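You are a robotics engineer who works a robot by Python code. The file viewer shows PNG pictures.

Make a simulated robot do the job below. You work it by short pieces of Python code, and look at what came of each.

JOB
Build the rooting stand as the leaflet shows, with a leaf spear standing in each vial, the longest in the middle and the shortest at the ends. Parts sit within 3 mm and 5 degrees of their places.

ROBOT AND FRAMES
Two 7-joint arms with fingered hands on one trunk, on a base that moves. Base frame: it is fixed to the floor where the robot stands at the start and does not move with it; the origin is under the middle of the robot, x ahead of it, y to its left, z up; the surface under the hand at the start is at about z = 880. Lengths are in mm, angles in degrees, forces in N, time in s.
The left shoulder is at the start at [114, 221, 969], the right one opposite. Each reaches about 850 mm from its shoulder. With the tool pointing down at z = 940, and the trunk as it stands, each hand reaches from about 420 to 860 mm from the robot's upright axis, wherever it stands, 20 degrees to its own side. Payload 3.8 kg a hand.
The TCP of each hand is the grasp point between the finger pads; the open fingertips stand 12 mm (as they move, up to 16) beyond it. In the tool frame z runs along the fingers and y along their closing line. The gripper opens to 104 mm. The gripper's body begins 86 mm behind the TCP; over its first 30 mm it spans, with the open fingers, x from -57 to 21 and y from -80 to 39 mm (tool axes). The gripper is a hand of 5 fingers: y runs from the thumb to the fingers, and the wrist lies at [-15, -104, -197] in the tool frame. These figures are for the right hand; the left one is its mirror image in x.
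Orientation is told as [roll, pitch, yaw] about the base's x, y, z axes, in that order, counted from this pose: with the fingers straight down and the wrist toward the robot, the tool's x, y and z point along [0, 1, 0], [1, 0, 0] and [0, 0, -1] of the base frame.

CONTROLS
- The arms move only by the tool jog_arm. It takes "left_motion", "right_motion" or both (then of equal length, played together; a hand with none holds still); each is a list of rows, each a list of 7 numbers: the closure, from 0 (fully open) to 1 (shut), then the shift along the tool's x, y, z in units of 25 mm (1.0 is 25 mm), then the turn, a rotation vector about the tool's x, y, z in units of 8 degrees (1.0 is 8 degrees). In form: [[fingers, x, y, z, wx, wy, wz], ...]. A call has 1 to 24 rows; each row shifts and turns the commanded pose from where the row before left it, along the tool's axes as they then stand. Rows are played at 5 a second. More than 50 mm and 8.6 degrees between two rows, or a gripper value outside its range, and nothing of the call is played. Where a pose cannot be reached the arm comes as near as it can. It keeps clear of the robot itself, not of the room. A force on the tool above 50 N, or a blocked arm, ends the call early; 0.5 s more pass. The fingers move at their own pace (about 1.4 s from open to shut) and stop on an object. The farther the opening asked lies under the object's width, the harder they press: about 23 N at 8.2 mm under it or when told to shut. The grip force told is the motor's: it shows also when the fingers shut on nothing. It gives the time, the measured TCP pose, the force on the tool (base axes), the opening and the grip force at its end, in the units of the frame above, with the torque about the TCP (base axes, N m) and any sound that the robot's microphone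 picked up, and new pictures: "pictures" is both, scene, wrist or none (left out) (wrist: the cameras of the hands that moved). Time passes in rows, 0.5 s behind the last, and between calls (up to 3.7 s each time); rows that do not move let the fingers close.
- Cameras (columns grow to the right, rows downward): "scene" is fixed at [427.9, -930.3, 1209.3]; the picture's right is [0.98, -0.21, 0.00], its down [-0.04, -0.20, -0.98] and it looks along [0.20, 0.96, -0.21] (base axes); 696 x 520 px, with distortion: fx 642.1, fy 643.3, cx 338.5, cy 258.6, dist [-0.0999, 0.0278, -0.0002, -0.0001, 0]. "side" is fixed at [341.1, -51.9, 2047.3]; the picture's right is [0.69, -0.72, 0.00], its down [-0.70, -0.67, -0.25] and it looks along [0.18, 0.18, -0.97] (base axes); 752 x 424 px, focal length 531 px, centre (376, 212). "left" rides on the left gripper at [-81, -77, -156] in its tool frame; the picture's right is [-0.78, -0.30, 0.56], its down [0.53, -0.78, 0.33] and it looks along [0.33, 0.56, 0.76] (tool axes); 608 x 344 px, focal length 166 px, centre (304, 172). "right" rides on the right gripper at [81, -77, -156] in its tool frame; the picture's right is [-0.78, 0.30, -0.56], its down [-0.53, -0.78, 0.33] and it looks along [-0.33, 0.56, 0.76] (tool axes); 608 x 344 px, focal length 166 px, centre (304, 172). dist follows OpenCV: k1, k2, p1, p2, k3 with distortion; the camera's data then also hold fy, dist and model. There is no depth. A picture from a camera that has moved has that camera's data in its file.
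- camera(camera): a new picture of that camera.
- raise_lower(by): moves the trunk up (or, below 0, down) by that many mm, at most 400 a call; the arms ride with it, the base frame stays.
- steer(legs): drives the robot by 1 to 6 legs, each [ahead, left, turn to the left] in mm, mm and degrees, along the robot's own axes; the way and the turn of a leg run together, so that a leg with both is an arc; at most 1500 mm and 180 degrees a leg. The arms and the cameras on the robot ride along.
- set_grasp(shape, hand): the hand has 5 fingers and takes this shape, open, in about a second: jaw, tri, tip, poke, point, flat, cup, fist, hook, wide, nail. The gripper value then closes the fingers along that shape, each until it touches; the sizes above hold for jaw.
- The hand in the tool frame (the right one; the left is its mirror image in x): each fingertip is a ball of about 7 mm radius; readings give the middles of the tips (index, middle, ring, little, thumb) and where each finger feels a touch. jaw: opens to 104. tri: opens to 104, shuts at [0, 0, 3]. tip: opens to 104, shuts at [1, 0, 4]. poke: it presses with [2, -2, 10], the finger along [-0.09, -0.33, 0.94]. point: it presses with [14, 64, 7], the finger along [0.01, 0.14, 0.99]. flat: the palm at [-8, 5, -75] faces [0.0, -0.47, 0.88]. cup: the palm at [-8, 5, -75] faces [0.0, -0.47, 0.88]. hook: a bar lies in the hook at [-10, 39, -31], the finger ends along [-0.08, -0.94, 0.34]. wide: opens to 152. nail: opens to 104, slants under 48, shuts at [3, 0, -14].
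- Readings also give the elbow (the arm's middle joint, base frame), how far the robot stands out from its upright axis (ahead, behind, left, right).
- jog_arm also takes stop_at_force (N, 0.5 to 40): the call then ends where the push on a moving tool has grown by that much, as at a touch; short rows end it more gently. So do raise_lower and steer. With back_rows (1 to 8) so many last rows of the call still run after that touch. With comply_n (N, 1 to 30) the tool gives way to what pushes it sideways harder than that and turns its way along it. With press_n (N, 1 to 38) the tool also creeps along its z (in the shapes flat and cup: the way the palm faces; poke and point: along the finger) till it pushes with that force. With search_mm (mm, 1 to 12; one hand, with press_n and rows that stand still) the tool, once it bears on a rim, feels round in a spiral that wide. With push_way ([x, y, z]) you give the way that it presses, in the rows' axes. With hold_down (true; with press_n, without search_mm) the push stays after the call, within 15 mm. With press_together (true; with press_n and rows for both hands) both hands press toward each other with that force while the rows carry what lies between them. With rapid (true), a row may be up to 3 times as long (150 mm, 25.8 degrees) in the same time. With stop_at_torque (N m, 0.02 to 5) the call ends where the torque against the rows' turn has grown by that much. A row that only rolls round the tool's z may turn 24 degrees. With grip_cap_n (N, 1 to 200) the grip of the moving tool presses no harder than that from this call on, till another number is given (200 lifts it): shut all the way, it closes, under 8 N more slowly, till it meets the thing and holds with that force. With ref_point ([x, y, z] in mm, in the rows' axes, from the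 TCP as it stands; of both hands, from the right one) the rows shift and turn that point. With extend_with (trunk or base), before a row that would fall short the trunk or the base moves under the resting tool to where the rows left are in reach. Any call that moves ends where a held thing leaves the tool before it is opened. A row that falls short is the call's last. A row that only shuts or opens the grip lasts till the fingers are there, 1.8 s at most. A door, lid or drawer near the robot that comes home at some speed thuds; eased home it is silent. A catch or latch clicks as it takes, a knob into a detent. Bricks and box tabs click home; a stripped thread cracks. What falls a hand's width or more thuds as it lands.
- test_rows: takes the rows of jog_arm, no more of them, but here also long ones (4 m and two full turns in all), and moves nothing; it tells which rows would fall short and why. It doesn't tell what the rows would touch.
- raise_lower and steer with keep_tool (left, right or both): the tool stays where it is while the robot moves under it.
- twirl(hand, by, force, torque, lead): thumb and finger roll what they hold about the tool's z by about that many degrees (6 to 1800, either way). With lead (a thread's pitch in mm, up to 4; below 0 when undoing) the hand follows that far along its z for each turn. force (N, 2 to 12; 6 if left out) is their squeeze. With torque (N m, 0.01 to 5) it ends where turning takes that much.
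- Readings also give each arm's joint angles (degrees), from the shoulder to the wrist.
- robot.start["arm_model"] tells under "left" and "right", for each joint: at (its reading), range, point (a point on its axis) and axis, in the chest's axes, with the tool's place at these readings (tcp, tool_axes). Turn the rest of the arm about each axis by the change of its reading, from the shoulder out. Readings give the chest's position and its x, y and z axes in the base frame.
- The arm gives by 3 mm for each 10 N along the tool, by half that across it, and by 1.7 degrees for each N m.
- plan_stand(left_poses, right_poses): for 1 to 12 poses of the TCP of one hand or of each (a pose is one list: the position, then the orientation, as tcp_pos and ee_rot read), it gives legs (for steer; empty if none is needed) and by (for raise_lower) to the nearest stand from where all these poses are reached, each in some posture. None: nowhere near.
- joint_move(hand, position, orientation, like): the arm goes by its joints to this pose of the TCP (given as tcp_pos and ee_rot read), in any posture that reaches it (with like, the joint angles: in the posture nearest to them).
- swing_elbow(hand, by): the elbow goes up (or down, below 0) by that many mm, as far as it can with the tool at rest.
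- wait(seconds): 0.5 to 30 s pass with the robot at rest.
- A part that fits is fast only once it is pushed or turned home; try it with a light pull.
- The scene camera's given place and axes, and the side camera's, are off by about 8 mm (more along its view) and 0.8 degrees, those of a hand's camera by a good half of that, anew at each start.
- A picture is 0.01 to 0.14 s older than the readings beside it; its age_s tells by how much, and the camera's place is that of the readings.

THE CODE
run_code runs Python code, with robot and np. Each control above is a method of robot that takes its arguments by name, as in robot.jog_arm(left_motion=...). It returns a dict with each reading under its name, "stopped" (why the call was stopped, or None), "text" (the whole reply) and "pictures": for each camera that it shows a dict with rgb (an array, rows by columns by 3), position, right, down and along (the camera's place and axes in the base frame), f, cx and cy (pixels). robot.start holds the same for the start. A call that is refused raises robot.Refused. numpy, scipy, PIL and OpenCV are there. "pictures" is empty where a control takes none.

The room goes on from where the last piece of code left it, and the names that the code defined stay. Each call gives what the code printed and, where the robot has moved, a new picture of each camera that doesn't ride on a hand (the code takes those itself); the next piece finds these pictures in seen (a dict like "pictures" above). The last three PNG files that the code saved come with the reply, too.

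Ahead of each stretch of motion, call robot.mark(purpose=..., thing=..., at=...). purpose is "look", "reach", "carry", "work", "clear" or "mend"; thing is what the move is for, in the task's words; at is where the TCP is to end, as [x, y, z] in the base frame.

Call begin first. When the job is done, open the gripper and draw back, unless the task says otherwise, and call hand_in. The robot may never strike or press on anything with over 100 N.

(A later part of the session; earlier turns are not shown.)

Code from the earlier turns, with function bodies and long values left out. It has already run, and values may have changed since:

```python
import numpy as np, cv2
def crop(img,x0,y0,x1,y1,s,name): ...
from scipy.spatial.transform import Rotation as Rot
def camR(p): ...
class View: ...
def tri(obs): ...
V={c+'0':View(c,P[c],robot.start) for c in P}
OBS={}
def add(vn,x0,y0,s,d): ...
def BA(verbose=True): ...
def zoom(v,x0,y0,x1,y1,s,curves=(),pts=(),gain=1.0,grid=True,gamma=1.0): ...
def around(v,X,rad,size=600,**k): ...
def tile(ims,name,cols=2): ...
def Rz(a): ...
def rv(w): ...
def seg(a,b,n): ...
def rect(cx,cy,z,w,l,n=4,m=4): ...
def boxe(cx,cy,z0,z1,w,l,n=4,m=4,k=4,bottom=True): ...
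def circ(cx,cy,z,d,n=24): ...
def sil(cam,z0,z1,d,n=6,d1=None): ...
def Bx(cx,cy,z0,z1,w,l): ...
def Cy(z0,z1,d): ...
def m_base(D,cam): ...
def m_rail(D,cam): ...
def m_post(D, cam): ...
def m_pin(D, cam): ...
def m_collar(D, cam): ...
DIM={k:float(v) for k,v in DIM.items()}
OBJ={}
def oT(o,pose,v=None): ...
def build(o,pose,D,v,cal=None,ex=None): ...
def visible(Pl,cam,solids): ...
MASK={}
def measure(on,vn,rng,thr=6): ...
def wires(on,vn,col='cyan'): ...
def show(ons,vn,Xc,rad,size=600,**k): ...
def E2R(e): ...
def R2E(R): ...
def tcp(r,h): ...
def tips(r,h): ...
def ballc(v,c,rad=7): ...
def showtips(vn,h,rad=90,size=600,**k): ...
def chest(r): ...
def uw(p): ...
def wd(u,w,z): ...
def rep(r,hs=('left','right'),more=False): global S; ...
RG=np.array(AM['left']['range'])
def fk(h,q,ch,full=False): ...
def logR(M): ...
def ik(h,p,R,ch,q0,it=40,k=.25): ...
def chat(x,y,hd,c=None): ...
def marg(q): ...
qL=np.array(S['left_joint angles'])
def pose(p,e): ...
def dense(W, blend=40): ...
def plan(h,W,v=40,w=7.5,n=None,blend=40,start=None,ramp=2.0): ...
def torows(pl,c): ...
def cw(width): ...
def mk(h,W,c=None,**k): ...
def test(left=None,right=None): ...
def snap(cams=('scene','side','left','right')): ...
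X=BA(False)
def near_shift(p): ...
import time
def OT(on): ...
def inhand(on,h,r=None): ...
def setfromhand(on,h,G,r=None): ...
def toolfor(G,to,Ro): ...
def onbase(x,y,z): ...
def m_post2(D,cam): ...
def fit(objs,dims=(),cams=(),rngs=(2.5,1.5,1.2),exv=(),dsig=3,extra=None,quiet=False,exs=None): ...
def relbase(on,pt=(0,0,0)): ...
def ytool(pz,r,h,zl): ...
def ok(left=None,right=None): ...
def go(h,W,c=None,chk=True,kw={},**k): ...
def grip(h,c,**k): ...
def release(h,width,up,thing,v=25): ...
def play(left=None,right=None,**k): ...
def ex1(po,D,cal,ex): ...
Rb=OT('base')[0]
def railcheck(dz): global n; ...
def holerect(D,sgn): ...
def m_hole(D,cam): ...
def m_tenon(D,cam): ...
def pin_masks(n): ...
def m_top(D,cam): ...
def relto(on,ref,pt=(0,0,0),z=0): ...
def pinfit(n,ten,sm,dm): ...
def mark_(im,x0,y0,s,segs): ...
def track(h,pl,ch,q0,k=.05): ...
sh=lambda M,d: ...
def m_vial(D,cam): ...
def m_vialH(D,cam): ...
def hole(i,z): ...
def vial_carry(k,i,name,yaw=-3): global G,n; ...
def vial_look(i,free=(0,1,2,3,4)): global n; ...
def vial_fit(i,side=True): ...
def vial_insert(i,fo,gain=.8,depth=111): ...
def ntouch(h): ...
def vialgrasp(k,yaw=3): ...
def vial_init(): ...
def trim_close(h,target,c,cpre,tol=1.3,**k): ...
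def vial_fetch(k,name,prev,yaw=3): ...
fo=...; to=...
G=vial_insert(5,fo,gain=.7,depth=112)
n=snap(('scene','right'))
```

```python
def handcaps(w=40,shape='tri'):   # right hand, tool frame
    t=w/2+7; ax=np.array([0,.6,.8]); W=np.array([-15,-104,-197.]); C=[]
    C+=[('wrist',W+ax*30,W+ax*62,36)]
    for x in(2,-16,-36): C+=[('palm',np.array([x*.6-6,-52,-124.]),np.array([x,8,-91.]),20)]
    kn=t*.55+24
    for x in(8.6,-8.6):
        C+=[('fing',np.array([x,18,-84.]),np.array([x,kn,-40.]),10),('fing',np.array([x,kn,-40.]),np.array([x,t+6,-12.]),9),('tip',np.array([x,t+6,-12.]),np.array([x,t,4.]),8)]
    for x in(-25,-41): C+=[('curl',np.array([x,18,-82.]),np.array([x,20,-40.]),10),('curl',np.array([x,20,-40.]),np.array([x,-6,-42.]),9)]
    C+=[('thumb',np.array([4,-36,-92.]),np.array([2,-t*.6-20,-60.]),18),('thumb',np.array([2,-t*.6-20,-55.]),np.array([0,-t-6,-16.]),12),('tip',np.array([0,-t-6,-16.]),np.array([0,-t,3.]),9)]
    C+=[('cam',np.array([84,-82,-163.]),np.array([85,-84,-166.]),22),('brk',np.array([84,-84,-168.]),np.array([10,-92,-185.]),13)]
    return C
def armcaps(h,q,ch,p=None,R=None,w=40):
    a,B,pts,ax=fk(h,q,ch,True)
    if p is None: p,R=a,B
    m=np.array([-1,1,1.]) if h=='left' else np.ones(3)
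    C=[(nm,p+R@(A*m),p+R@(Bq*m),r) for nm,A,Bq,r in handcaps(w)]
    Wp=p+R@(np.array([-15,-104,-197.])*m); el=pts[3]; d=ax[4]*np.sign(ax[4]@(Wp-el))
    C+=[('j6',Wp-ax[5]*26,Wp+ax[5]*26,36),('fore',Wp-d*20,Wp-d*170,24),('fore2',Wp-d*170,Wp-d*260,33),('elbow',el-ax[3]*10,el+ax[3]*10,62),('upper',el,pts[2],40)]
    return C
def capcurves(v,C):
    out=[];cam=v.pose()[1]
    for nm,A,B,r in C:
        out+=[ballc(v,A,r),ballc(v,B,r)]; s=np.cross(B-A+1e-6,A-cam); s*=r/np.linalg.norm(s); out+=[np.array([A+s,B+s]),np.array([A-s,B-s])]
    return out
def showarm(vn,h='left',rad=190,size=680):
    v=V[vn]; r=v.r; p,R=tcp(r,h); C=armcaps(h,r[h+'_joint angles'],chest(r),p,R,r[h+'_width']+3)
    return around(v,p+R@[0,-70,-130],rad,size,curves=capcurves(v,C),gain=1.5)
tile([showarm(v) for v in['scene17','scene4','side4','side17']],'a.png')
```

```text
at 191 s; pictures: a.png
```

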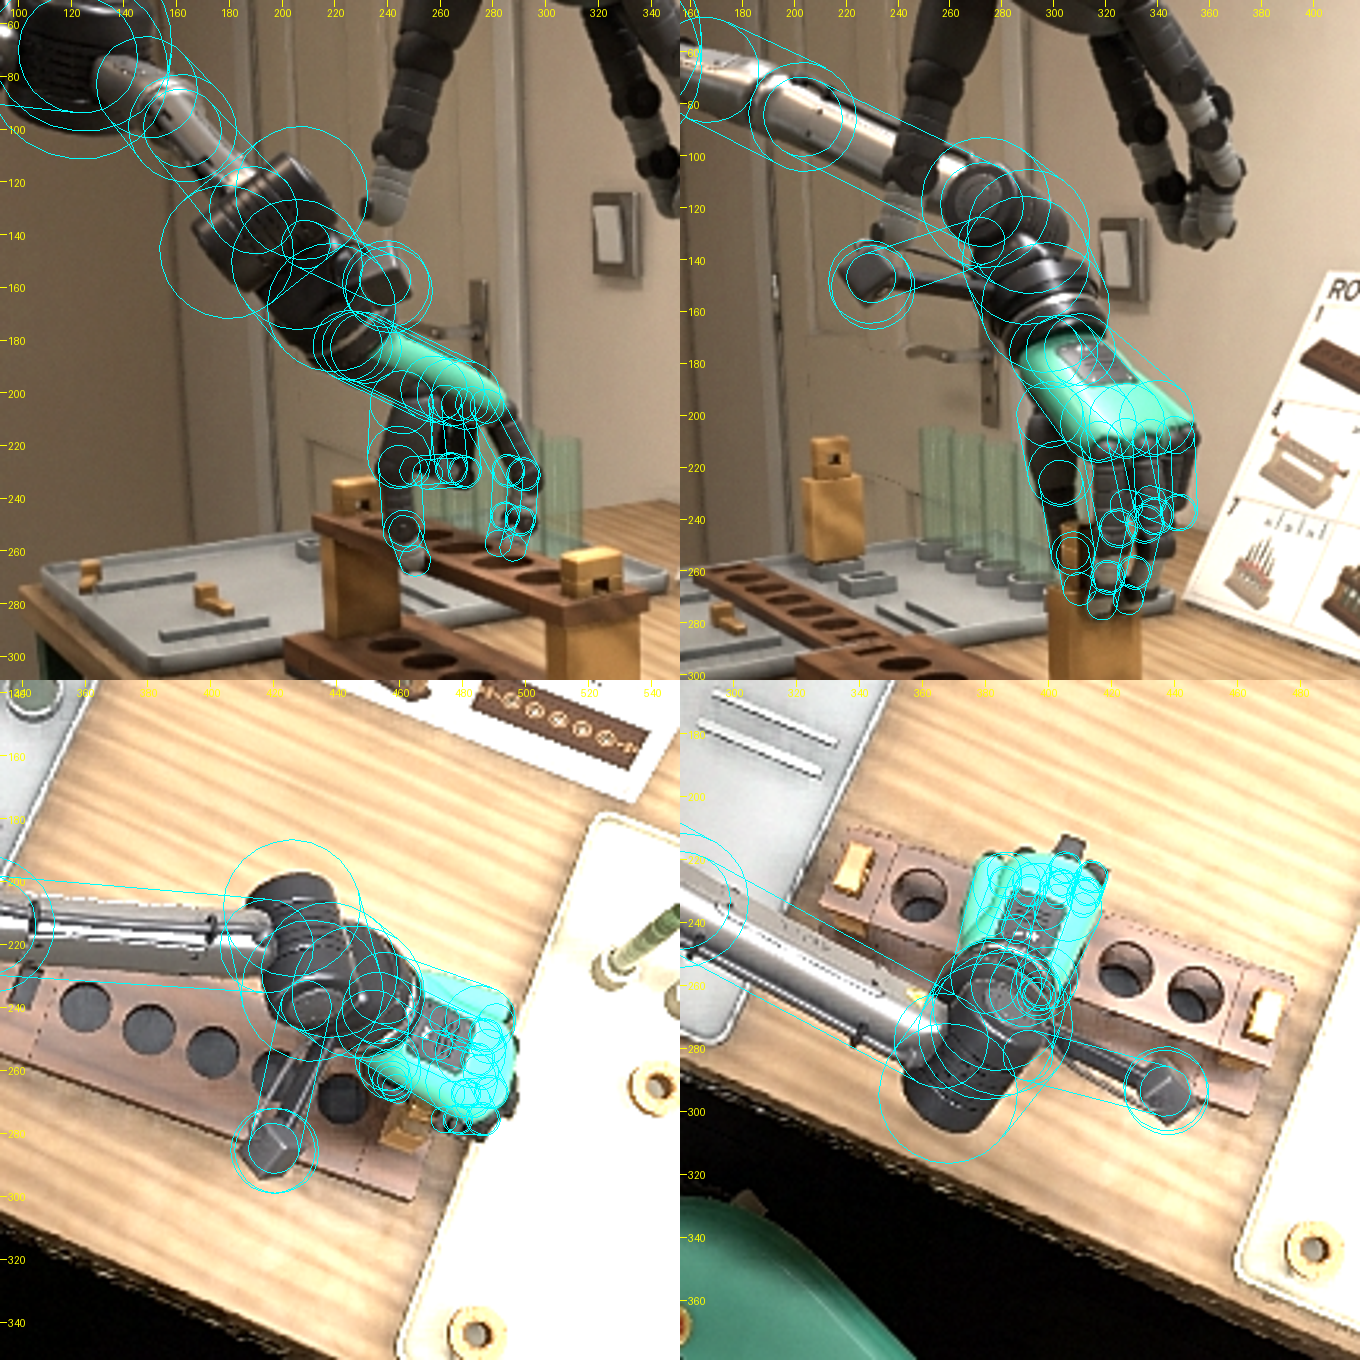

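```python
_hc=handcaps
def handcaps(w=40,shape='tri'):
    C=_hc(w); C[-1]=('brk',np.array([84,-84,-166.]),np.array([10,-70,-152.]),14); return C
# spears: retriangulate with the present calibration
add('right49',0,0,2.2,dict(t3=(414,89),t4=(479,124),t5=(546,122),u1=(290,151),u2=(354,177),u3=(412,202),u4=(462,222),u5=(506,240)))
V['right49'].ex=V['right30'].ex.copy()
for k in ['t1','t2','t3','t4','t5','u1','u2','u3','u4','u5','lBR','lTR','lBL','lTL','k5']:
    X[k]=tri([(V[v],uv) for v,uv in OBS[k].items() if v!='left2']); print(k,X[k],uw(X[k]))
OBJ['k5']['pose'][:3]=X['k5']; OBJ['k5']['views']=['scene0','side0','right2','right49']
MASK[('k5','scene0')]=[[(495,300),(516,300),(516,360),(495,360)],[(531,300),(550,300),(550,360),(531,360)]]
fit(['k5'],rngs=(1.5,1.2))
def segd(A,B,C,D):
    t=np.linspace(0,1,13)[:,None]; P1=A+(B-A)*t; d=D-C; s=np.clip((P1-C)@d/(d@d),0,1)[:,None]; return np.linalg.norm(P1-(C+s*d),axis=1).min()
def spearcaps(ks):
    O=[]
    for k in ks:
        t=X[f't{k}']; b=np.r_[X[f'u{k}'][:2],890]; m=t+(b-t)*35/np.linalg.norm(b-t); O+=[(f't{k}',t,m,4.5),(f't{k}',m,b,8)]
    return O
LE=[('leaf',X['lBR'],X['lTR'],3),('leaf',X['lTL'],X['lTR'],3)]+[('leaf',X['lBR']+(X['lBL']-X['lBR'])*f,X['lTR']+(X['lTL']-X['lTR'])*f,3) for f in(.08,.16,.3)]
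def clear(C,O):
    best=(1e9,)
    for nm,A,B,r in C:
        for on,Cc,D,r2 in O:
            d=segd(A,B,Cc,D)-r-r2
            if d<best[0]: best=(round(d,1),nm,on)
    return best
def toolcaps(h,p,R,w=48):
    m=np.array([-1,1,1.]) if h=='left' else np.ones(3)
    return [(nm,p+R@(A*m),p+R@(B*m),r) for nm,A,B,r in handcaps(w)]+[('j6',p+R@(np.array([-15,-104,-197.])*m),p+R@(np.array([-15,-104,-197.1])*m),52)]
k5=OBJ['k5']['pose'][:3]; OB=spearcaps([1,2,3,4,5])+LE
for h in('right','left'):
  for phi in [-130,-110,-90,-70,-50,50,70,80,90,100,110,130]:
    o=[]
    for be in [-20,-10,0,10,20]:
        R=E2R([0,0,21+phi])@rv([0,be,0]); o.append(clear(toolcaps(h,k5+[0,0,-2],R),OB))
    if max(x[0] for x in o)>5: print(h,phi,[(float(x[0]),x[1],x[2]) for x in o])
```

```text
t1 [ 761.38 -102.73 1094.51] [ 673.99 -368.76 1094.51]
t2 [ 781.11 -153.97 1135.18] [ 674.05 -423.67 1135.18]
t3 [ 801.78 -204.91 1054.94] [ 675.09 -478.63 1054.94]
t4 [ 820.83 -257.2  1055.69] [ 674.14 -534.28 1055.69]
t5 [ 841.02 -308.2  1095.21] [ 674.71 -589.12 1095.21]
u1 [ 760.21 -103.54  912.82] [ 672.61 -369.1   912.82]
u2 [ 780.13 -153.7   913.02] [ 673.23 -423.06  913.02]
u3 [ 799.09 -206.12  913.12] [ 672.15 -478.79  913.12]
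u4 [ 819.22 -256.92  912.82] [ 672.74 -533.44  912.82]
u5 [ 839.09 -308.27  912.89] [ 672.88 -588.5   912.89]
lBR [868.64 -34.64 890.59] [ 798.53 -343.63  890.59]
lTR [1009.32   19.77 1144.05] [ 949.37 -343.25 1144.05]
lBL [720.45 356.33 883.84] [800.29  74.48 883.84]
lTL [ 857.74  408.   1144.33] [ 946.98   73.52 1144.33]
k5 [ 850.78 -155.39  908.33] [ 738.58 -449.96  908.33]
k5 [ 851.89 -155.78  909.2     0.      0.      0.  ] sd [0.3  0.27 0.22]
k5/scene0:29,0.07 k5/side0:53,0.27 k5/right2:55,0.34 k5/right49:55,0.61
right -130 [(23.0, 'fing', 't3'), (16.9, 'curl', 't2'), (6.8, 'palm', 't2'), (-6.5, 'palm', 't2'), (-14.3, 'curl', 't2')]
right -110 [(22.0, 'curl', 't3'), (16.7, 'curl', 't3'), (8.5, 'palm', 't2'), (-7.5, 'palm', 't2'), (-22.1, 'palm', 't2')]
right -90 [(-0.8, 'cam', 'leaf'), (15.7, 'curl', 't3'), (-0.6, 'j6', 't1'), (-28.7, 'j6', 't1'), (-38.9, 'wrist', 't1')]
right -70 [(16.4, 'cam', 'leaf'), (-2.6, 'j6', 't1'), (-35.1, 'j6', 't1'), (-39.8, 'j6', 't1'), (-24.1, 'palm', 't2')]
right 70 [(-16.8, 'wrist', 't3'), (-7.9, 'wrist', 't4'), (0.2, 'j6', 't5'), (11.5, 'brk', 't4'), (13.1, 'cam', 't4')]
right 80 [(-21.1, 'wrist', 't4'), (-7.7, 'j6', 't5'), (1.2, 'brk', 't4'), (2.9, 'cam', 't4'), (17.8, 'cam', 't4')]
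right 90 [(-20.2, 'j6', 't5'), (-10.4, 'brk', 't4'), (-4.2, 'brk', 't4'), (2.3, 'cam', 't4'), (27.3, 'cam', 't4')]
right 100 [(-16.0, 'j6', 't5'), (-11.2, 'brk', 't4'), (-7.6, 'cam', 't4'), (11.3, 'cam', 't4'), (35.5, 'tip', 't2')]
right 110 [(-1.4, 'j6', 't5'), (-6.0, 'cam', 't5'), (3.7, 'cam', 't4'), (24.9, 'cam', 't4'), (30.7, 'tip', 't2')]
right 130 [(-11.4, 'cam', 't5'), (2.9, 'cam', 't5'), (15.1, 'fing', 't2'), (20.6, 'fing', 't2'), (22.4, 'fing', 't2')]
left -130 [(23.0, 'fing', 't3'), (20.8, 'fing', 't3'), (15.4, 'fing', 't3'), (10.9, 'fing', 't3'), (7.6, 'fing', 't3')]
left -110 [(11.5, 'j6', 'leaf'), (18.1, 'cam', 't1'), (0.1, 'cam', 't1'), (3.1, 'brk', 't1'), (-1.4, 'brk', 't1')]
left -90 [(15.8, 'cam', 't1'), (-15.6, 'cam', 't1'), (-17.1, 'brk', 't1'), (-15.7, 'brk', 't1'), (-31.1, 'j6', 't1')]
left 70 [(-23.2, 'palm', 't3'), (-24.5, 'palm', 't3'), (-8.5, 'wrist', 't4'), (2.5, 'j6', 't5'), (25.9, 'j6', 't5')]
left 80 [(-22.9, 'palm', 't3'), (-21.6, 'wrist', 't4'), (-5.6, 'j6', 't5'), (17.5, 'j6', 't5'), (27.2, 'curl', 't2')]
left 90 [(-34.0, 'wrist', 't4'), (-18.5, 'j6', 't5'), (4.7, 'j6', 't5'), (15.5, 'curl', 't2'), (23.8, 'curl', 't2')]
left 100 [(-34.5, 'j6', 't5'), (-12.2, 'j6', 't5'), (8.1, 'palm', 't3'), (14.6, 'curl', 't2'), (22.0, 'curl', 't2')]
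left 110 [(-29.5, 'j6', 't5'), (-7.7, 'palm', 't3'), (8.3, 'palm', 't3'), (16.3, 'curl', 't2'), (21.7, 'curl', 't2')]
left 130 [(-14.8, 'palm', 't3'), (-6.8, 'palm', 't3'), (6.5, 'palm', 't3'), (17.3, 'curl', 't3'), (22.4, 'fing', 't2')]
at 191 s; pictures: none, as the robot has not moved
```

```python
from scipy.optimize import minimize
def chest_h(h):
    pit=21.65+(0.67-21.65)*h/320; R=Rot.from_euler('y',pit,degrees=True).as_matrix()
    return np.array([-32.9,0,724+h])+R@[0,0,281.],R
print(chest_h(0)[0],chest_h(320)[0])
OUT=np.array([(255,0),(245,134),(216,185),(201,215),(150,262),(40,255),(-200,250),(-317,150)],float); OUT=np.vstack([OUT,OUT*[1,-1]])
def ext(hrel): return (OUT@[np.cos(np.radians(hrel)),-np.sin(np.radians(hrel))]).max()
def dists(C,O):
    A=np.array([c[1] for c in C]);B=np.array([c[2] for c in C]);r=np.array([c[3] for c in C])
    Cc=np.array([c[1] for c in O]);D=np.array([c[2] for c in O]);r2=np.array([c[3] for c in O])
    t=np.linspace(0,1,15)[None,:,None]; P1=A[:,None]+(B-A)[:,None]*t; d=D-Cc
    X1=P1[:,:,None]-Cc; s=np.clip((X1*d).sum(-1)/(d*d).sum(-1),0,1)
    return np.linalg.norm(X1-s[...,None]*d,axis=-1).min(1)-r[:,None]-r2
def stand_ch(u,w,hrel,h): return chat(*wd(u,w,0)[:2],21+hrel,chest_h(h))
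k5=OBJ['k5']['pose'][:3].copy(); gp5=k5+[0,0,-2]
def opt5(h,x0,hb=(0,320),hrb=(-70,70),mg=8,bmax=22):
    def parts(x):
        u=351-35-ext(x[8])-x[10]; ch=stand_ch(u,x[7]*10,x[8],x[9]*10); p,R=fk(h,x[:7],ch); return u,ch,p,R
    def eq(x): u,ch,p,R=parts(x); return (p-gp5)/10
    def iq(x):
        u,ch,p,R=parts(x); d=dists(armcaps(h,x[:7],ch,w=48),OB).min(1)
        return np.r_[(d-x[11])/10,(np.sin(np.radians(7))-abs(R[2,1]))*10,(np.sin(np.radians(bmax))-abs(R[2,0]))*10,-R[2,2]]
    bd=[(a+mg,b-mg) for a,b in RG]+[(-90,10),hrb,(hb[0]/10,hb[1]/10),(0,150),(-50,40)]; bd[3]=(18,136)
    s=minimize(lambda x:-x[11]/3,x0,method='SLSQP',bounds=bd,constraints=[dict(type='eq',fun=eq),dict(type='ineq',fun=iq)],options=dict(maxiter=120))
    u,ch,p,R=parts(s.x); yv=R[:,1]
    print(h,'clr %.0f'%s.x[11],'err %.1f'%np.linalg.norm(p-gp5),'u %.0f w %.0f hrel %.0f h %.0f'%(u,s.x[7]*10,s.x[8],s.x[9]*10),'phi %.0f beta %.0f gam %.0f'%(np.degrees(np.arctan2(yv[1],yv[0]))-21,np.degrees(np.arcsin(R[2,0])),np.degrees(np.arcsin(R[2,1]))),np.round(s.x[:7]),clear(armcaps(h,s.x[:7],ch,w=48),OB))
    return s.x
qR=np.array(S['right_joint angles']); t0=time.time()
for w_,hr,hh in[(-450,55,150),(-600,55,200),(-350,40,100)]:
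    ch=stand_ch(30,w_,hr,hh); q,e=ik('right',gp5,E2R([0,0,21+95])@rv([0,15,0]),ch,qR,it=80)
    x=opt5('right',np.r_[q,w_/10,hr,hh/10,0,0])
for w_,hr,hh in[(-300,-55,150),(-200,-45,200)]:
    ch=stand_ch(30,w_,hr,hh); q,e=ik('left',gp5,E2R([0,0,21-95])@rv([0,-15,0]),ch,qL,it=80)
    x=opt5('left',np.r_[q,w_/10,hr,hh/10,0,0])
print(time.time()-t0)
```

```text
[ 70.77   0.   985.18] [ -29.61    0.   1324.98]
right clr 2 err 0.0 u 14 w -518 hrel 51 h 103 phi 40 beta 2 gam -7 [ 155.   92. -135.   95.  -97.   66. -164.] (np.float64(2.3), 'fore', 't5')
right clr 20 err 0.0 u 18 w -795 hrel 70 h 0 phi 49 beta 22 gam -7 [  77.   76.  -21.   70.  -97.   86. -164.] (np.float64(19.5), 'fore', 't5')
right clr -5 err 0.0 u 31 w -317 hrel 27 h 28 phi 22 beta 19 gam -7 [  59.   64.   -3.   87. -104.   93. -164.] (np.float64(-5.1), 'cam', 't2')
left clr 31 err 0.0 u 18 w -417 hrel -70 h 262 phi -111 beta -9 gam 7 [  39.   77.  -66.   23.  156.  -90. -108.] (np.float64(31.2), 'fore2', 't1')
left clr 31 err 0.0 u 17 w -408 hrel -68 h 257 phi -111 beta -9 gam 7 [  52.   74.  -79.   22.  156.  -90. -107.] (np.float64(31.0), 'fing', 't3')
6.213252067565918
at 191 s; pictures: none, as the robot has not moved
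```

```python
qRf=qR.copy(); qRf[4]+=180; qRf[5]*=-1; qRf[6]+=180
for w_,hr,hh,hrb in[(-450,55,200,(0,70)),(-650,60,250,(0,70)),(-600,40,200,(0,45)),(-600,25,150,(0,25))]:
    ch=stand_ch(25,w_,hr,hh); q,e=ik('right',gp5,E2R([0,0,21+100])@rv([0,15,0]),ch,qRf,it=80)
    x=opt5('right',np.r_[q,w_/10,hr,hh/10,0,0],hrb=hrb)
for w_,hr,hh,hrb in[(-400,-50,200,(-55,0)),(-400,-40,200,(-42,0)),(-400,-29,150,(-29,0)),(-400,-15,100,(-15,0))]:
    ch=stand_ch(25,w_,hr,hh); q,e=ik('left',gp5,E2R([0,0,21-105])@rv([0,-10,0]),ch,qL,it=80)
    x=opt5('left',np.r_[q,w_/10,hr,hh/10,0,0],hrb=hrb)
```

```text
right clr 40 err 0.0 u 14 w -359 hrel 63 h 242 phi 85 beta 22 gam -7 [ 49.  79. -75.  21. 149. -90. -83.] (np.float64(40.0), 'cam', 't4')
right clr 40 err 0.0 u 15 w -348 hrel 63 h 239 phi 86 beta 22 gam -7 [ 34.  78. -48.  18. 136. -94. -84.] (np.float64(40.0), 'fore2', 't5')
right clr 35 err 0.0 u 22 w -642 hrel 45 h 0 phi 92 beta 22 gam 7 [126.  50. -97.  38. 141. -91. -49.] (np.float64(34.8), 'fore2', 't5')
right clr 16 err 0.0 u 37 w -536 hrel 25 h 0 phi 146 beta -21 gam 7 [ 116.   31.  -70.   37.  124. -104. -109.] (np.float64(16.3), 'fing', 't3')
left clr 30 err 0.1 u 15 w -408 hrel -55 h 218 phi -112 beta -8 gam 7 [  80.   62.  -97.   22.  150.  -91. -102.] (np.float64(30.4), 'cam', 't1')
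left clr 30 err 0.0 u 23 w -424 hrel -42 h 173 phi -112 beta -7 gam 7 [  97.   48. -113.   22.  156.  -93.  -99.] (np.float64(30.0), 'fing', 't3')
left clr 29 err 0.0 u 33 w -440 hrel -29 h 111 phi -113 beta -6 gam 7 [  98.   33.  -65.   21.  111. -102.  -90.] (np.float64(29.1), 'fing', 't3')
left clr 27 err 0.0 u 45 w -478 hrel -15 h 0 phi -115 beta -2 gam 7 [ 124.   20.  -97.   20.  142. -106.  -89.] (np.float64(26.7), 'fore', 't1')
at 191 s; pictures: none, as the robot has not moved
```

```python
def best(h,p,ch,phis,q0,pit=0,be=0):
    o=[]
    for ph in phis:
        q,e=ik(h,np.array(p,float),E2R([0,pit,21+ph])@rv([0,be,0]),ch,q0,it=45,k=.1); o.append((round(marg(q)) if e<1 else -round(e),ph))
    return max(o)
qL=np.array(S['left_joint angles']); qm=np.array([70,70,-75,110,70,-60,30.])
for (u,w,hr) in[(33,-440,-29),(20,-400,-35),(20,-380,-29),(20,-350,-42)]:
  for hh in(130,320):
    ch=stand_ch(u,w,hr,hh)
    print((u,w,hr,hh))
    print('  collars',[best('left',OBJ[f'k{i}']['pose'][:3],ch,[-110,-80,-50,-20],qm) for i in range(1,5)])
    print('  holes',[best('left',hole(i,1030),ch,[-30,-15,0,20],qm) for i in(1,2,3,4,5)])
    if hh>200:
        print('  high',[best('left',hole(i,z),ch,[-45,-30,-15,0],qm) for i,z in zip((1,2,3,4,5),(1165,1200,1235,1200,1165))])
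        print('  spears',[best('left',X[f't{i}']-[0,0,35],ch,[-45,-30,-15],qm) for i in range(1,6)])
```

```text
(33, -440, -29, 130)
  collars [(0, -110), (39, -110), (26, -110), (46, -80)]
  holes [(5, -30), (6, 20), (7, -30), (9, -30), (6, -30)]
(33, -440, -29, 320)
  collars [(26, -110), (61, -80), (55, -110), (63, -50)]
  holes [(16, 20), (18, -30), (20, -30), (15, -30), (12, -30)]
  high [(14, -45), (16, -45), (20, -45), (19, -45), (15, -45)]
  spears [(50, -45), (51, -45), (59, -45), (64, -45), (59, -45)]
(20, -400, -35, 130)
  collars [(-4, -110), (42, -110), (28, -110), (48, -80)]
  holes [(3, -15), (4, 20), (5, -15), (7, -30), (3, -30)]
(20, -400, -35, 320)
  collars [(26, -110), (61, -80), (56, -110), (64, -50)]
  holes [(12, 20), (13, -15), (16, -30), (12, -30), (10, -30)]
  high [(7, -45), (10, -45), (15, -45), (16, -45), (12, -45)]
  spears [(49, -45), (51, -45), (59, -45), (65, -45), (59, -45)]
(20, -380, -29, 130)
  collars [(4, -110), (39, -80), (35, -110), (52, -80)]
  holes [(7, 20), (8, -30), (10, -30), (6, -30), (4, -30)]
(20, -380, -29, 320)
  collars [(31, -110), (66, -80), (63, -110), (50, -50)]
  holes [(20, -30), (20, -30), (16, -30), (13, -30), (12, -30)]
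  high [(17, -45), (21, -45), (22, -45), (17, -45), (14, -45)]
  spears [(56, -45), (57, -45), (65, -45), (58, -45), (48, -45)]
(20, -350, -42, 130)
  collars [(-23, -110), (44, -110), (27, -110), (48, -80)]
  holes [(1, -30), (1, 0), (2, -15), (2, -30), (-7, -30)]
(20, -350, -42, 320)
  collars [(24, -110), (58, -80), (56, -110), (65, -50)]
  holes [(5, 20), (7, -30), (9, -30), (6, -30), (5, -30)]
  high [(-3, -45), (3, 0), (9, -45), (9, -45), (6, -45)]
  spears [(45, -45), (48, -45), (58, -45), (64, -45), (59, -45)]
at 191 s; pictures: none, as the robot has not moved
```

```python
def opt5f(ch_fun,q0,h0,hb,mg=10,gmax=7,bmax=18,elb=20):
    def parts(x): ch=ch_fun(x[7]*10); p,R=fk('left',x[:7],ch); return ch,p,R
    def eq(x): return (parts(x)[1]-gp5)/10
    def iq(x):
        ch,p,R=parts(x); d=dists(armcaps('left',x[:7],ch,w=48),OB).min(1)
        return np.r_[(d-x[8])/10,(np.sin(np.radians(gmax))-abs(R[2,1]))*10,(np.sin(np.radians(bmax))-abs(R[2,0]))*10,-R[2,2]]
    bd=[(a+mg,b-mg) for a,b in RG]+[(hb[0]/10,hb[1]/10),(-50,40)]; bd[3]=(elb,136)
    s=minimize(lambda x:-x[8]/3,np.r_[q0,h0/10,0],method='SLSQP',bounds=bd,constraints=[dict(type='eq',fun=eq),dict(type='ineq',fun=iq)],options=dict(maxiter=150))
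    ch,p,R=parts(s.x); yv=R[:,1]
    print('clr %.0f'%s.x[8],'err %.1f'%np.linalg.norm(p-gp5),'h %.0f'%(s.x[7]*10),'phi %.0f beta %.0f gam %.0f'%(np.degrees(np.arctan2(yv[1],yv[0]))-21,np.degrees(np.arcsin(R[2,0])),np.degrees(np.arcsin(R[2,1]))),np.round(s.x[:7]),clear(armcaps('left',s.x[:7],ch,w=48),OB),'elbow',uw(fk('left',s.x[:7],ch,True)[2][3]))
    return s.x,R
for st in[(25,-380,-29),(25,-410,-29),(25,-440,-29),(25,-410,-33)]:
    print(st)
    for gm in(7,3): opt5f(lambda h:stand_ch(*st,h),[98,33,-85,25,130,-98,-95],100,(0,320),gmax=gm)
```

```text
(25, -380, -29)
clr 29 err 0.0 h 51 phi -113 beta -5 gam 7 [ 118.   28. -113.   20.  154.  -99.  -88.] (np.float64(28.9), 'fing', 't3') elbow [ 503.22 -263.29 1064.88]
clr 26 err 0.0 h 0 phi -117 beta -5 gam 3 [ 127.   27. -107.   21.  144. -105.  -85.] (np.float64(26.5), 'fore2', 't1') elbow [ 510.69 -271.98 1035.35]
(25, -410, -29)
clr 29 err 0.0 h 71 phi -113 beta -6 gam 7 [ 115.   31. -113.   20.  154.  -99.  -91.] (np.float64(29.2), 'j6', 'leaf') elbow [ 500.23 -277.8  1077.33]
clr 27 err 0.0 h 19 phi -117 beta -6 gam 3 [ 127.   32. -118.   26.  153. -102.  -88.] (np.float64(27.0), 'fing', 't3') elbow [ 508.06 -275.15 1055.95]
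(25, -440, -29)
clr 29 err 0.0 h 80 phi -113 beta -6 gam 7 [ 114.   34. -114.   22.  154.  -99.  -93.] (np.float64(29.4), 'fore2', 't1') elbow [ 498.68 -288.76 1084.69]
clr 27 err 0.0 h 24 phi -117 beta -6 gam 3 [ 127.   37. -113.   31.  147. -103.  -88.] (np.float64(26.9), 'fore2', 't1') elbow [ 506.99 -276.47 1058.54]
(25, -410, -33)
clr 29 err 0.0 h 114 phi -113 beta -6 gam 7 [ 107.   35. -113.   20.  154.  -96.  -94.] (np.float64(29.5), 'j6', 'leaf') elbow [ 500.89 -281.48 1103.13]
clr 28 err 0.0 h 67 phi -115 beta -8 gam 3 [ 121.   38. -120.   29.  154.  -98.  -89.] (np.float64(28.0), 'fore2', 't1') elbow [ 509.89 -271.25 1090.03]
at 191 s; pictures: none, as the robot has not moved
```

```python
STAND=[('stand',hole(1,985)+Rb@[0,55,0],hole(5,985)-Rb@[0,55,0],36)]
OB=spearcaps([1,2,3,4,5])+LE+STAND
def opt5g(h,ch_fun,q0,h0,hb,mg=12,gmax=4,bmax=16,elb=24):
    def parts(x): ch=ch_fun(x[7]*10); p,R=fk(h,x[:7],ch); return ch,p,R
    def eq(x): return (parts(x)[1]-gp5)/10
    def iq(x):
        ch,p,R=parts(x); d=dists(armcaps(h,x[:7],ch,w=48),OB).min(1)
        return np.r_[(d-x[8])/10,(np.sin(np.radians(gmax))-abs(R[2,1]))*10,(np.sin(np.radians(bmax))-abs(R[2,0]))*10,-R[2,2]]
    bd=[(a+mg,b-mg) for a,b in RG]+[(hb[0]/10,hb[1]/10),(-50,40)]; bd[3]=(elb,136)
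    s=minimize(lambda x:-x[8]/3,np.r_[q0,h0/10,0],method='SLSQP',bounds=bd,constraints=[dict(type='eq',fun=eq),dict(type='ineq',fun=iq)],options=dict(maxiter=150))
    ch,p,R=parts(s.x); yv=R[:,1]
    print('  k5: clr %.0f'%s.x[8],'err %.1f'%np.linalg.norm(p-gp5),'h %.0f'%(s.x[7]*10),'phi %.0f beta %.0f gam %.0f'%(np.degrees(np.arctan2(yv[1],yv[0]))-21,np.degrees(np.arcsin(R[2,0])),np.degrees(np.arcsin(R[2,1]))),np.round(s.x[:7]),clear(armcaps(h,s.x[:7],ch,w=48),OB),'elbow',uw(fk(h,s.x[:7],ch,True)[2][3]))
    return s.x,R
qn=np.array([60,70,-75,100,100,-70,0.])
for st in[(15,-360,63),(15,-430,60),(15,-480,55),(18,-450,70)]:
    print(st); x,R=opt5g('right',lambda h:stand_ch(*st,h),[60,70,-80,25,145,-90,-83],220,(100,320)); hh=x[7]*10; ch=stand_ch(*st,hh)
    print('  collars',[best('right',OBJ[f'k{i}']['pose'][:3],ch,[110,80,50,20,0],qn) for i in range(1,5)])
    print('  holes',[best('right',hole(i,1020),ch,[30,15,0],qn) for i in(1,2,3,4,5)])
    print('  high',[best('right',hole(i,z),ch,[45,30,15,0],qn) for i,z in zip((1,2,3,4,5),(1165,1200,1235,1200,1165))])
    print('  spears',[best('right',X[f't{i}']-[0,0,35],ch,[45,30,15,0],qn) for i in range(1,6)])
```

```text
(15, -360, 63)
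  k5: clr 34 err 0.0 h 207 phi 104 beta 16 gam -4 [ 54.  87. -74.  31. 143. -94. -97.] (np.float64(33.8), 'cam', 't4') elbow [ 508.53 -517.3  1178.57]
  collars [(-14, 110), (20, 110), (1, 110), (12, 110)]
  holes [(22, 30), (16, 30), (11, 15), (6, 0), (-2, 0)]
  high [(17, 45), (13, 45), (8, 45), (16, 45), (9, 0)]
  spears [(17, 0), (9, 45), (4, 45), (0, 45), (2, 45)]
(15, -430, 60)
  k5: clr 34 err 0.0 h 237 phi 104 beta 16 gam -4 [  77.   71. -104.   24.  150.  -90.  -94.] (np.float64(33.8), 'fore2', 't5') elbow [ 512.22 -545.96 1189.48]
  collars [(3, 110), (29, 80), (12, 110), (23, 110)]
  holes [(27, 30), (26, 30), (25, 30), (17, 30), (12, 15)]
  high [(24, 45), (20, 45), (15, 45), (18, 45), (15, 45)]
  spears [(30, 45), (23, 45), (20, 0), (12, 45), (6, 45)]
(15, -480, 55)
  k5: clr 30 err 0.0 h 225 phi 112 beta 11 gam -4 [  89.   60. -117.   24.  152.  -88.  -98.] (np.float64(29.6), 'fore2', 't5') elbow [ 510.35 -575.23 1186.25]
  collars [(7, 110), (33, 110), (21, 110), (25, 110)]
  holes [(29, 30), (27, 30), (26, 30), (26, 30), (21, 30)]
  high [(27, 45), (23, 45), (18, 45), (19, 45), (22, 45)]
  spears [(35, 45), (34, 45), (31, 45), (23, 45), (17, 45)]
(18, -450, 70)
  k5: clr 34 err 0.0 h 246 phi 104 beta 16 gam -4 [ 27.  86. -55.  35. 150. -85. -94.] (np.float64(33.8), 'cam', 't4') elbow [ 520.4  -562.68 1209.69]
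  collars [(1, 110), (25, 110), (3, 110), (10, 110)]
  holes [(27, 30), (27, 30), (21, 30), (15, 15), (11, 0)]
  high [(22, 45), (18, 45), (13, 45), (19, 45), (11, 45)]
  spears [(21, 15), (13, 0), (8, 0), (0, 45), (-50, 15)]
at 191 s; pictures: none, as the robot has not moved
```

```python
ch=chest(S)
print('here',[best('left',OBJ[f'k{i}']['pose'][:3],ch,[-90,-70,-50,-30],qm) for i in range(1,5)],[best('left',hole(i,1020),ch,[-30,-20,0],qm) for i in(1,2,3,4)])
for st in[(15,-520,60),(15,-560,62),(18,-540,68),(15,-600,65)]:
    print(st); x,R=opt5g('right',lambda h:stand_ch(*st,h),[60,70,-80,25,145,-90,-83],220,(100,320)); hh=x[7]*10; ch=stand_ch(*st,hh)
    print('  k4',[best('right',OBJ[f'k{i}']['pose'][:3],ch,[ph],qn) for i in (4,) for ph in(20,50,80)],'holes',[best('right',hole(i,1020),ch,[30,15,0],qn) for i in(1,2,3,4,5)])
    print('  high',[best('right',hole(i,z),ch,[45,30,15,0],qn) for i,z in zip((1,2,3,4,5),(1165,1200,1235,1200,1165))])
    print('  spears',[best('right',X[f't{i}']-[0,0,35],ch,[45,30,15,0],qn) for i in range(1,6)])
```

```text
here [(46, -90), (40, -50), (29, -70), (-62, -30)] [(11, -30), (12, -30), (14, 0), (19, 0)]
(15, -520, 60)
  k5: clr 29 err 0.0 h 237 phi 112 beta 11 gam -4 [  85.   62. -114.   24.  152.  -86.  -96.] (np.float64(29.5), 'fore2', 't5') elbow [ 514.82 -588.25 1192.78]
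  k4 [(15, 20), (19, 50), (21, 80)] holes [(32, 30), (29, 30), (27, 30), (27, 30), (25, 30)]
  high [(29, 45), (24, 45), (19, 45), (20, 45), (23, 45)]
  spears [(36, 45), (33, 45), (29, 45), (22, 15), (15, 0)]
(15, -560, 62)
  k5: clr 21 err 0.0 h 320 phi 73 beta 16 gam -4 [ 55.  63. -82.  30. 145. -58. -62.] (np.float64(20.9), 'cam', 't3') elbow [ 494.67 -657.09 1235.31]
  k4 [(26, 20), (32, 50), (26, 80)] holes [(39, 30), (42, 30), (39, 30), (37, 30), (37, 30)]
  high [(41, 45), (35, 45), (29, 45), (31, 45), (33, 45)]
  spears [(45, 45), (38, 45), (38, 45), (35, 45), (26, 15)]
(18, -540, 68)
  k5: clr 32 err 0.0 h 260 phi 107 beta 14 gam -4 [  70.   70. -101.   24.  152.  -84.  -92.] (np.float64(32.2), 'fore2', 't5') elbow [ 521.74 -588.9  1204.1 ]
  k4 [(14, 20), (15, 50), (14, 80)] holes [(33, 30), (30, 30), (29, 30), (29, 30), (24, 30)]
  high [(29, 45), (24, 45), (19, 45), (21, 45), (25, 45)]
  spears [(33, 45), (28, 45), (22, 30), (19, 0), (7, 0)]
(15, -600, 65)
  k5: clr 26 err 0.0 h 214 phi 95 beta 16 gam -4 [  96.   72. -119.   39.  152.  -74.  -72.] (np.float64(25.9), 'fore2', 't5') elbow [ 526.84 -662.09 1194.24]
  k4 [(11, 20), (17, 50), (20, 80)] holes [(34, 30), (30, 30), (27, 30), (25, 30), (24, 30)]
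  high [(31, 45), (25, 45), (19, 45), (19, 45), (20, 45)]
  spears [(40, 45), (36, 45), (30, 45), (22, 45), (17, 0)]
at 191 s; pictures: none, as the robot has not moved
```

```python
k1=OBJ['k1']['pose'][:3]
for uv in [(459.5,350),(463,340),(470,358),(461,354)]: print('rim',uw(V['side37'].onz(uv,899))-uw(k1))
release('left',48,34,'fifth vial',v=20)
def collargrasp(k,phi):
    Rt=E2R([0,-1,21+phi]); c=OBJ[k]['pose'][:3]; return (np.r_[c[:2],c[2]-2.0]-Rt@[0,.7,0],Rt)
g=collargrasp('k1',-45)
robot.mark(purpose='reach',thing='first collar',at=g[0].tolist())
go('left',[(np.r_[g[0][:2]+[12,35],1040],g[1]),(g[0]+[0,0,26],g[1])],v=[40,30],blend=45,c=cw(48))
n=snap(('scene','side','left'))
OBJ['k1']['views']=['scene0','side37','right2',f'left{n}']; MASK[('k1',f'left{n}')]=[[(280,205),(305,208),(322,210),(326,232),(285,245)]]
fit(['k1'],exv=[f'left{n}'],rngs=(2,1.2)); print(inhand('k1','left')[1])
def m_vtop(D,cam): return circ(0,0,0,D['vd'],32)+sil(cam,-17,0,D['vd'],5),[]
for i in range(1,6): OBJ[f'w{i}']=dict(model=m_vtop,pose=np.r_[hole(i,1006.5),0,0,0],views=[f'side{n}',f'scene{n}'],free=[0,1])
tile([show(['k1'],f'left{n}',k1,70,500,gain=1.1),show([f'w{i}' for i in range(1,6)],f'scene{n}',hole(3,1000),100,800,gain=1.4),around(V[f'side{n}'],hole(3,1000),150,800)],'a.png')
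```

```text
rim [-31.94  42.96 -10.87]
rim [-10.15  43.51 -10.87]
rim [-38.33  17.21 -10.87]
rim [-38.22  37.21 -10.87]
t 193.3 stopped: None
  left [556.7, -30.1, 1041.4] [0.7, -1.1, 7.9] F [-0.3, 0.6, 0.5] T [-0.02, -0.01, -0.02] w 47.2 g 0.0 q [40, 51, -51, 122, 26, -90, 70]
  > left joints allow a turn about the tool's z of: [230.0, -100.0]
t 195.7 stopped: None
  left [506.4, -199.6, 932.7] [0.3, -1.0, -24.0] F [0.2, -0.7, -0.3] T [0.01, -0.02, 0.02] w 47.2 g 0.0 q [38, 32, -68, 109, 16, -71, 55]
  > left joints allow a turn about the tool's z of: [210.0, -70.0]
snap 50
k1 [ 505.82 -199.15  909.83    0.      0.      0.  ] sd [0.12 0.19 0.15]
left50 [-0.31  0.08  0.02 -0.01 -0.04  0.01]
k1/scene0:77,0.19 k1/side37:61,0.27 k1/right2:59,0.23 k1/left50:44,0.17
[ 0.05 -1.11 22.85]
at 196 s; pictures: scene, side, a.png
```

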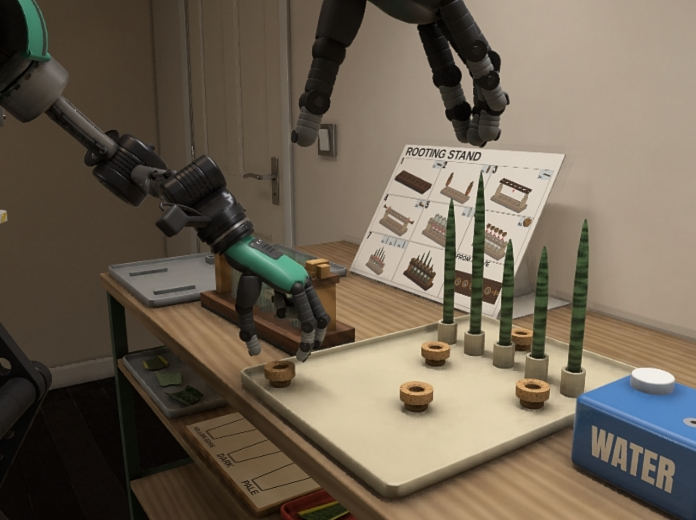

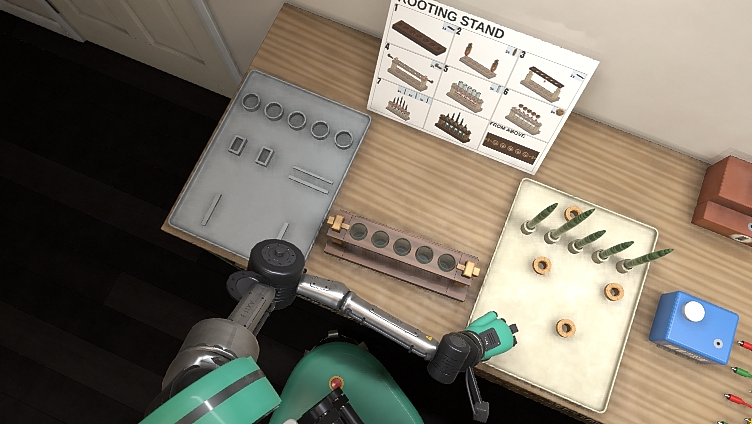

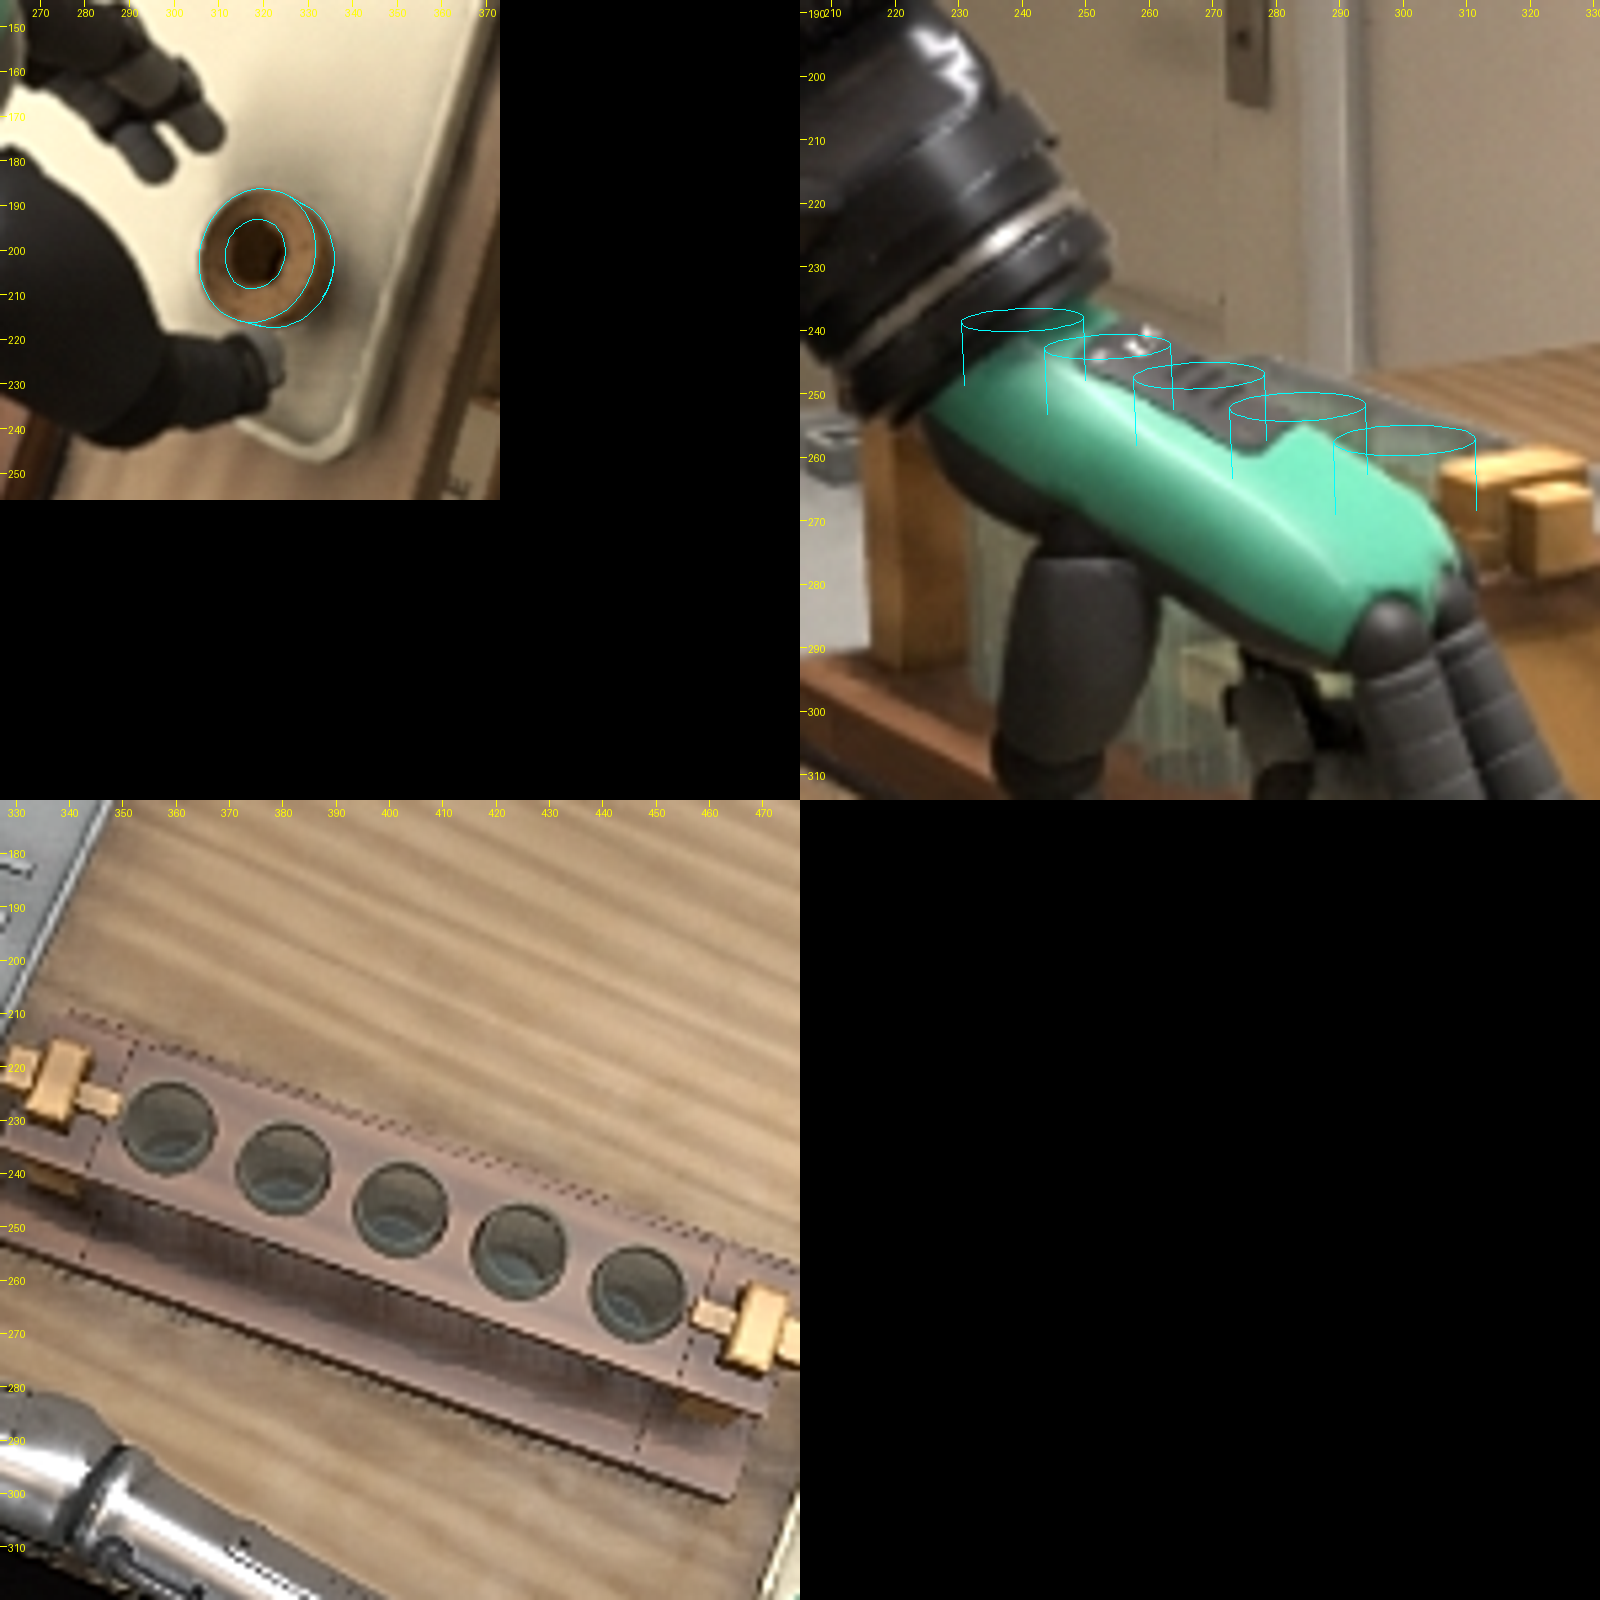

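```python
def collar_carry(h,k,i,name,phi,via=None,hov=12):
    global G,n
    G=inhand(k,h); p,R=tcp(S,h)
    T=np.array(S[h+'_fingertips'])[[0,1,4]]; print('in hand',G[1],'by tips',T[:,0].mean(),((T[0,1]+T[1,1])/2+1.5+T[2,1])/2)
    yv=R[:,1]; Rv=Rz(21+phi-np.degrees(np.arctan2(yv[1],yv[0]))); tg=toolfor(G,hole(i,1006.5+DIM['ch']+DIM['qh']+hov),Rv@OT(k)[0])
    robot.mark(purpose='carry',thing=name,at=(tg[0]-[0,0,hov+DIM['qh']]).tolist())
    W=via(p,R,tg)+[(tg[0]+[0,0,16],tg[1]),tg]
    go(h,W,v=[26]+[40]*(len(W)-2)+[10],blend=[35]*(len(W)-2)+[12],kw=dict(more=True))
    return collar_look(h,i)
def collar_look(h,i,cams=None):
    global n
    n=snap(cams or ('scene','side',h))
    OBJ['kH']=dict(model=m_collar,pose=None,views=[f'scene{n}',f'{h}{n}'],free=[0,1,2,3,4]); setfromhand('kH',h,G)
def collar_show(h,i,size=650):
    tile([show(['kH',f'w{i}'],f'{c}{n}',hole(i,1015),48,size,gain=1.4) for c in ['scene',h]]+[around(V[f'{c}{n}'],hole(i,1015),48,size,gain=1.4) for c in ['scene',h]],'a.png')
g=collargrasp('k1',-45)
play(mk('left',[g],v=12,ramp=1))
trim_close('left',g[0],.85,cw(44))
if S['left_finger_force']>6 and 28<S['left_width']<40:
    collar_carry('left','k1',1,'first collar',-24,lambda p,R,tg:[(p+[0,0,70],R),(np.array([500,-130,1062.]),Rz(6)@R)])
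    collar_show('left',1)
```

```text
t 196.9 stopped: None
  left [504.2, -198.6, 908.0] [-0.2, -1.1, -24.0] F [1.1, -0.4, 0.4] T [0.04, 0.02, 0.02] w 47.2 g 0.2 q [36, 32, -69, 107, 14, -67, 56]
  > left joints allow a turn about the tool's z of: [210.0, -80.0]
residual [ 0.98 -0.27 -0.18]
t 198.3 stopped: None
  left [504.2, -198.9, 907.6] [-0.2, -1.1, -24.0] F [-0.2, 0.1, -0.5] T [-0.01, 0.02, -0.02] w 30.7 g 10.4 q [36, 31, -69, 106, 14, -67, 56]
   tips [[-8.2, 20.8, 4.1], [8.0, 21.4, 3.8], [24.1, -6.5, -60.0], [36.4, -8.0, -65.7], [0.1, -22.9, 3.0]]
  > left_mean force: [0.16, -0.13, 0.28]
  > left_touch: [[-6.9, 16.7, 4.1], [8.8, 18.1, 3.1], -, -, [0.4, -17.9, 2.9]]
  > right_mean force: [-0.17, 0.01, -0.07]
  > left joints allow a turn about the tool's z of: [210.0, -80.0]
in hand [ 0.42  1.63 -2.2 ] by tips -0.0333333333333331 -0.14999999999999858
t 201.9 stopped: None
  left [479.8, 141.5, 1039.5] [-0.5, -0.8, -2.9] F [0.2, -0.9, 0.7] T [-0.03, -0.01, 0.04] w 30.4 g 10.1 q [28, 106, -52, 136, 43, -40, 69]
   tips [[-8.2, 20.8, 4.1], [8.0, 21.4, 3.8], [25.5, -4.5, -65.9], [37.5, -5.3, -71.3], [0.1, -22.9, 3.0]]
  > left_touch: [[-6.8, 17.4, 3.6], [8.5, 17.9, 3.5], -, -, [1.0, -18.2, 2.7]]
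  > left joints allow a turn about the tool's z of: [20.0, -120.0]
snap 51
at 202 s; pictures: scene, side, a.png
```

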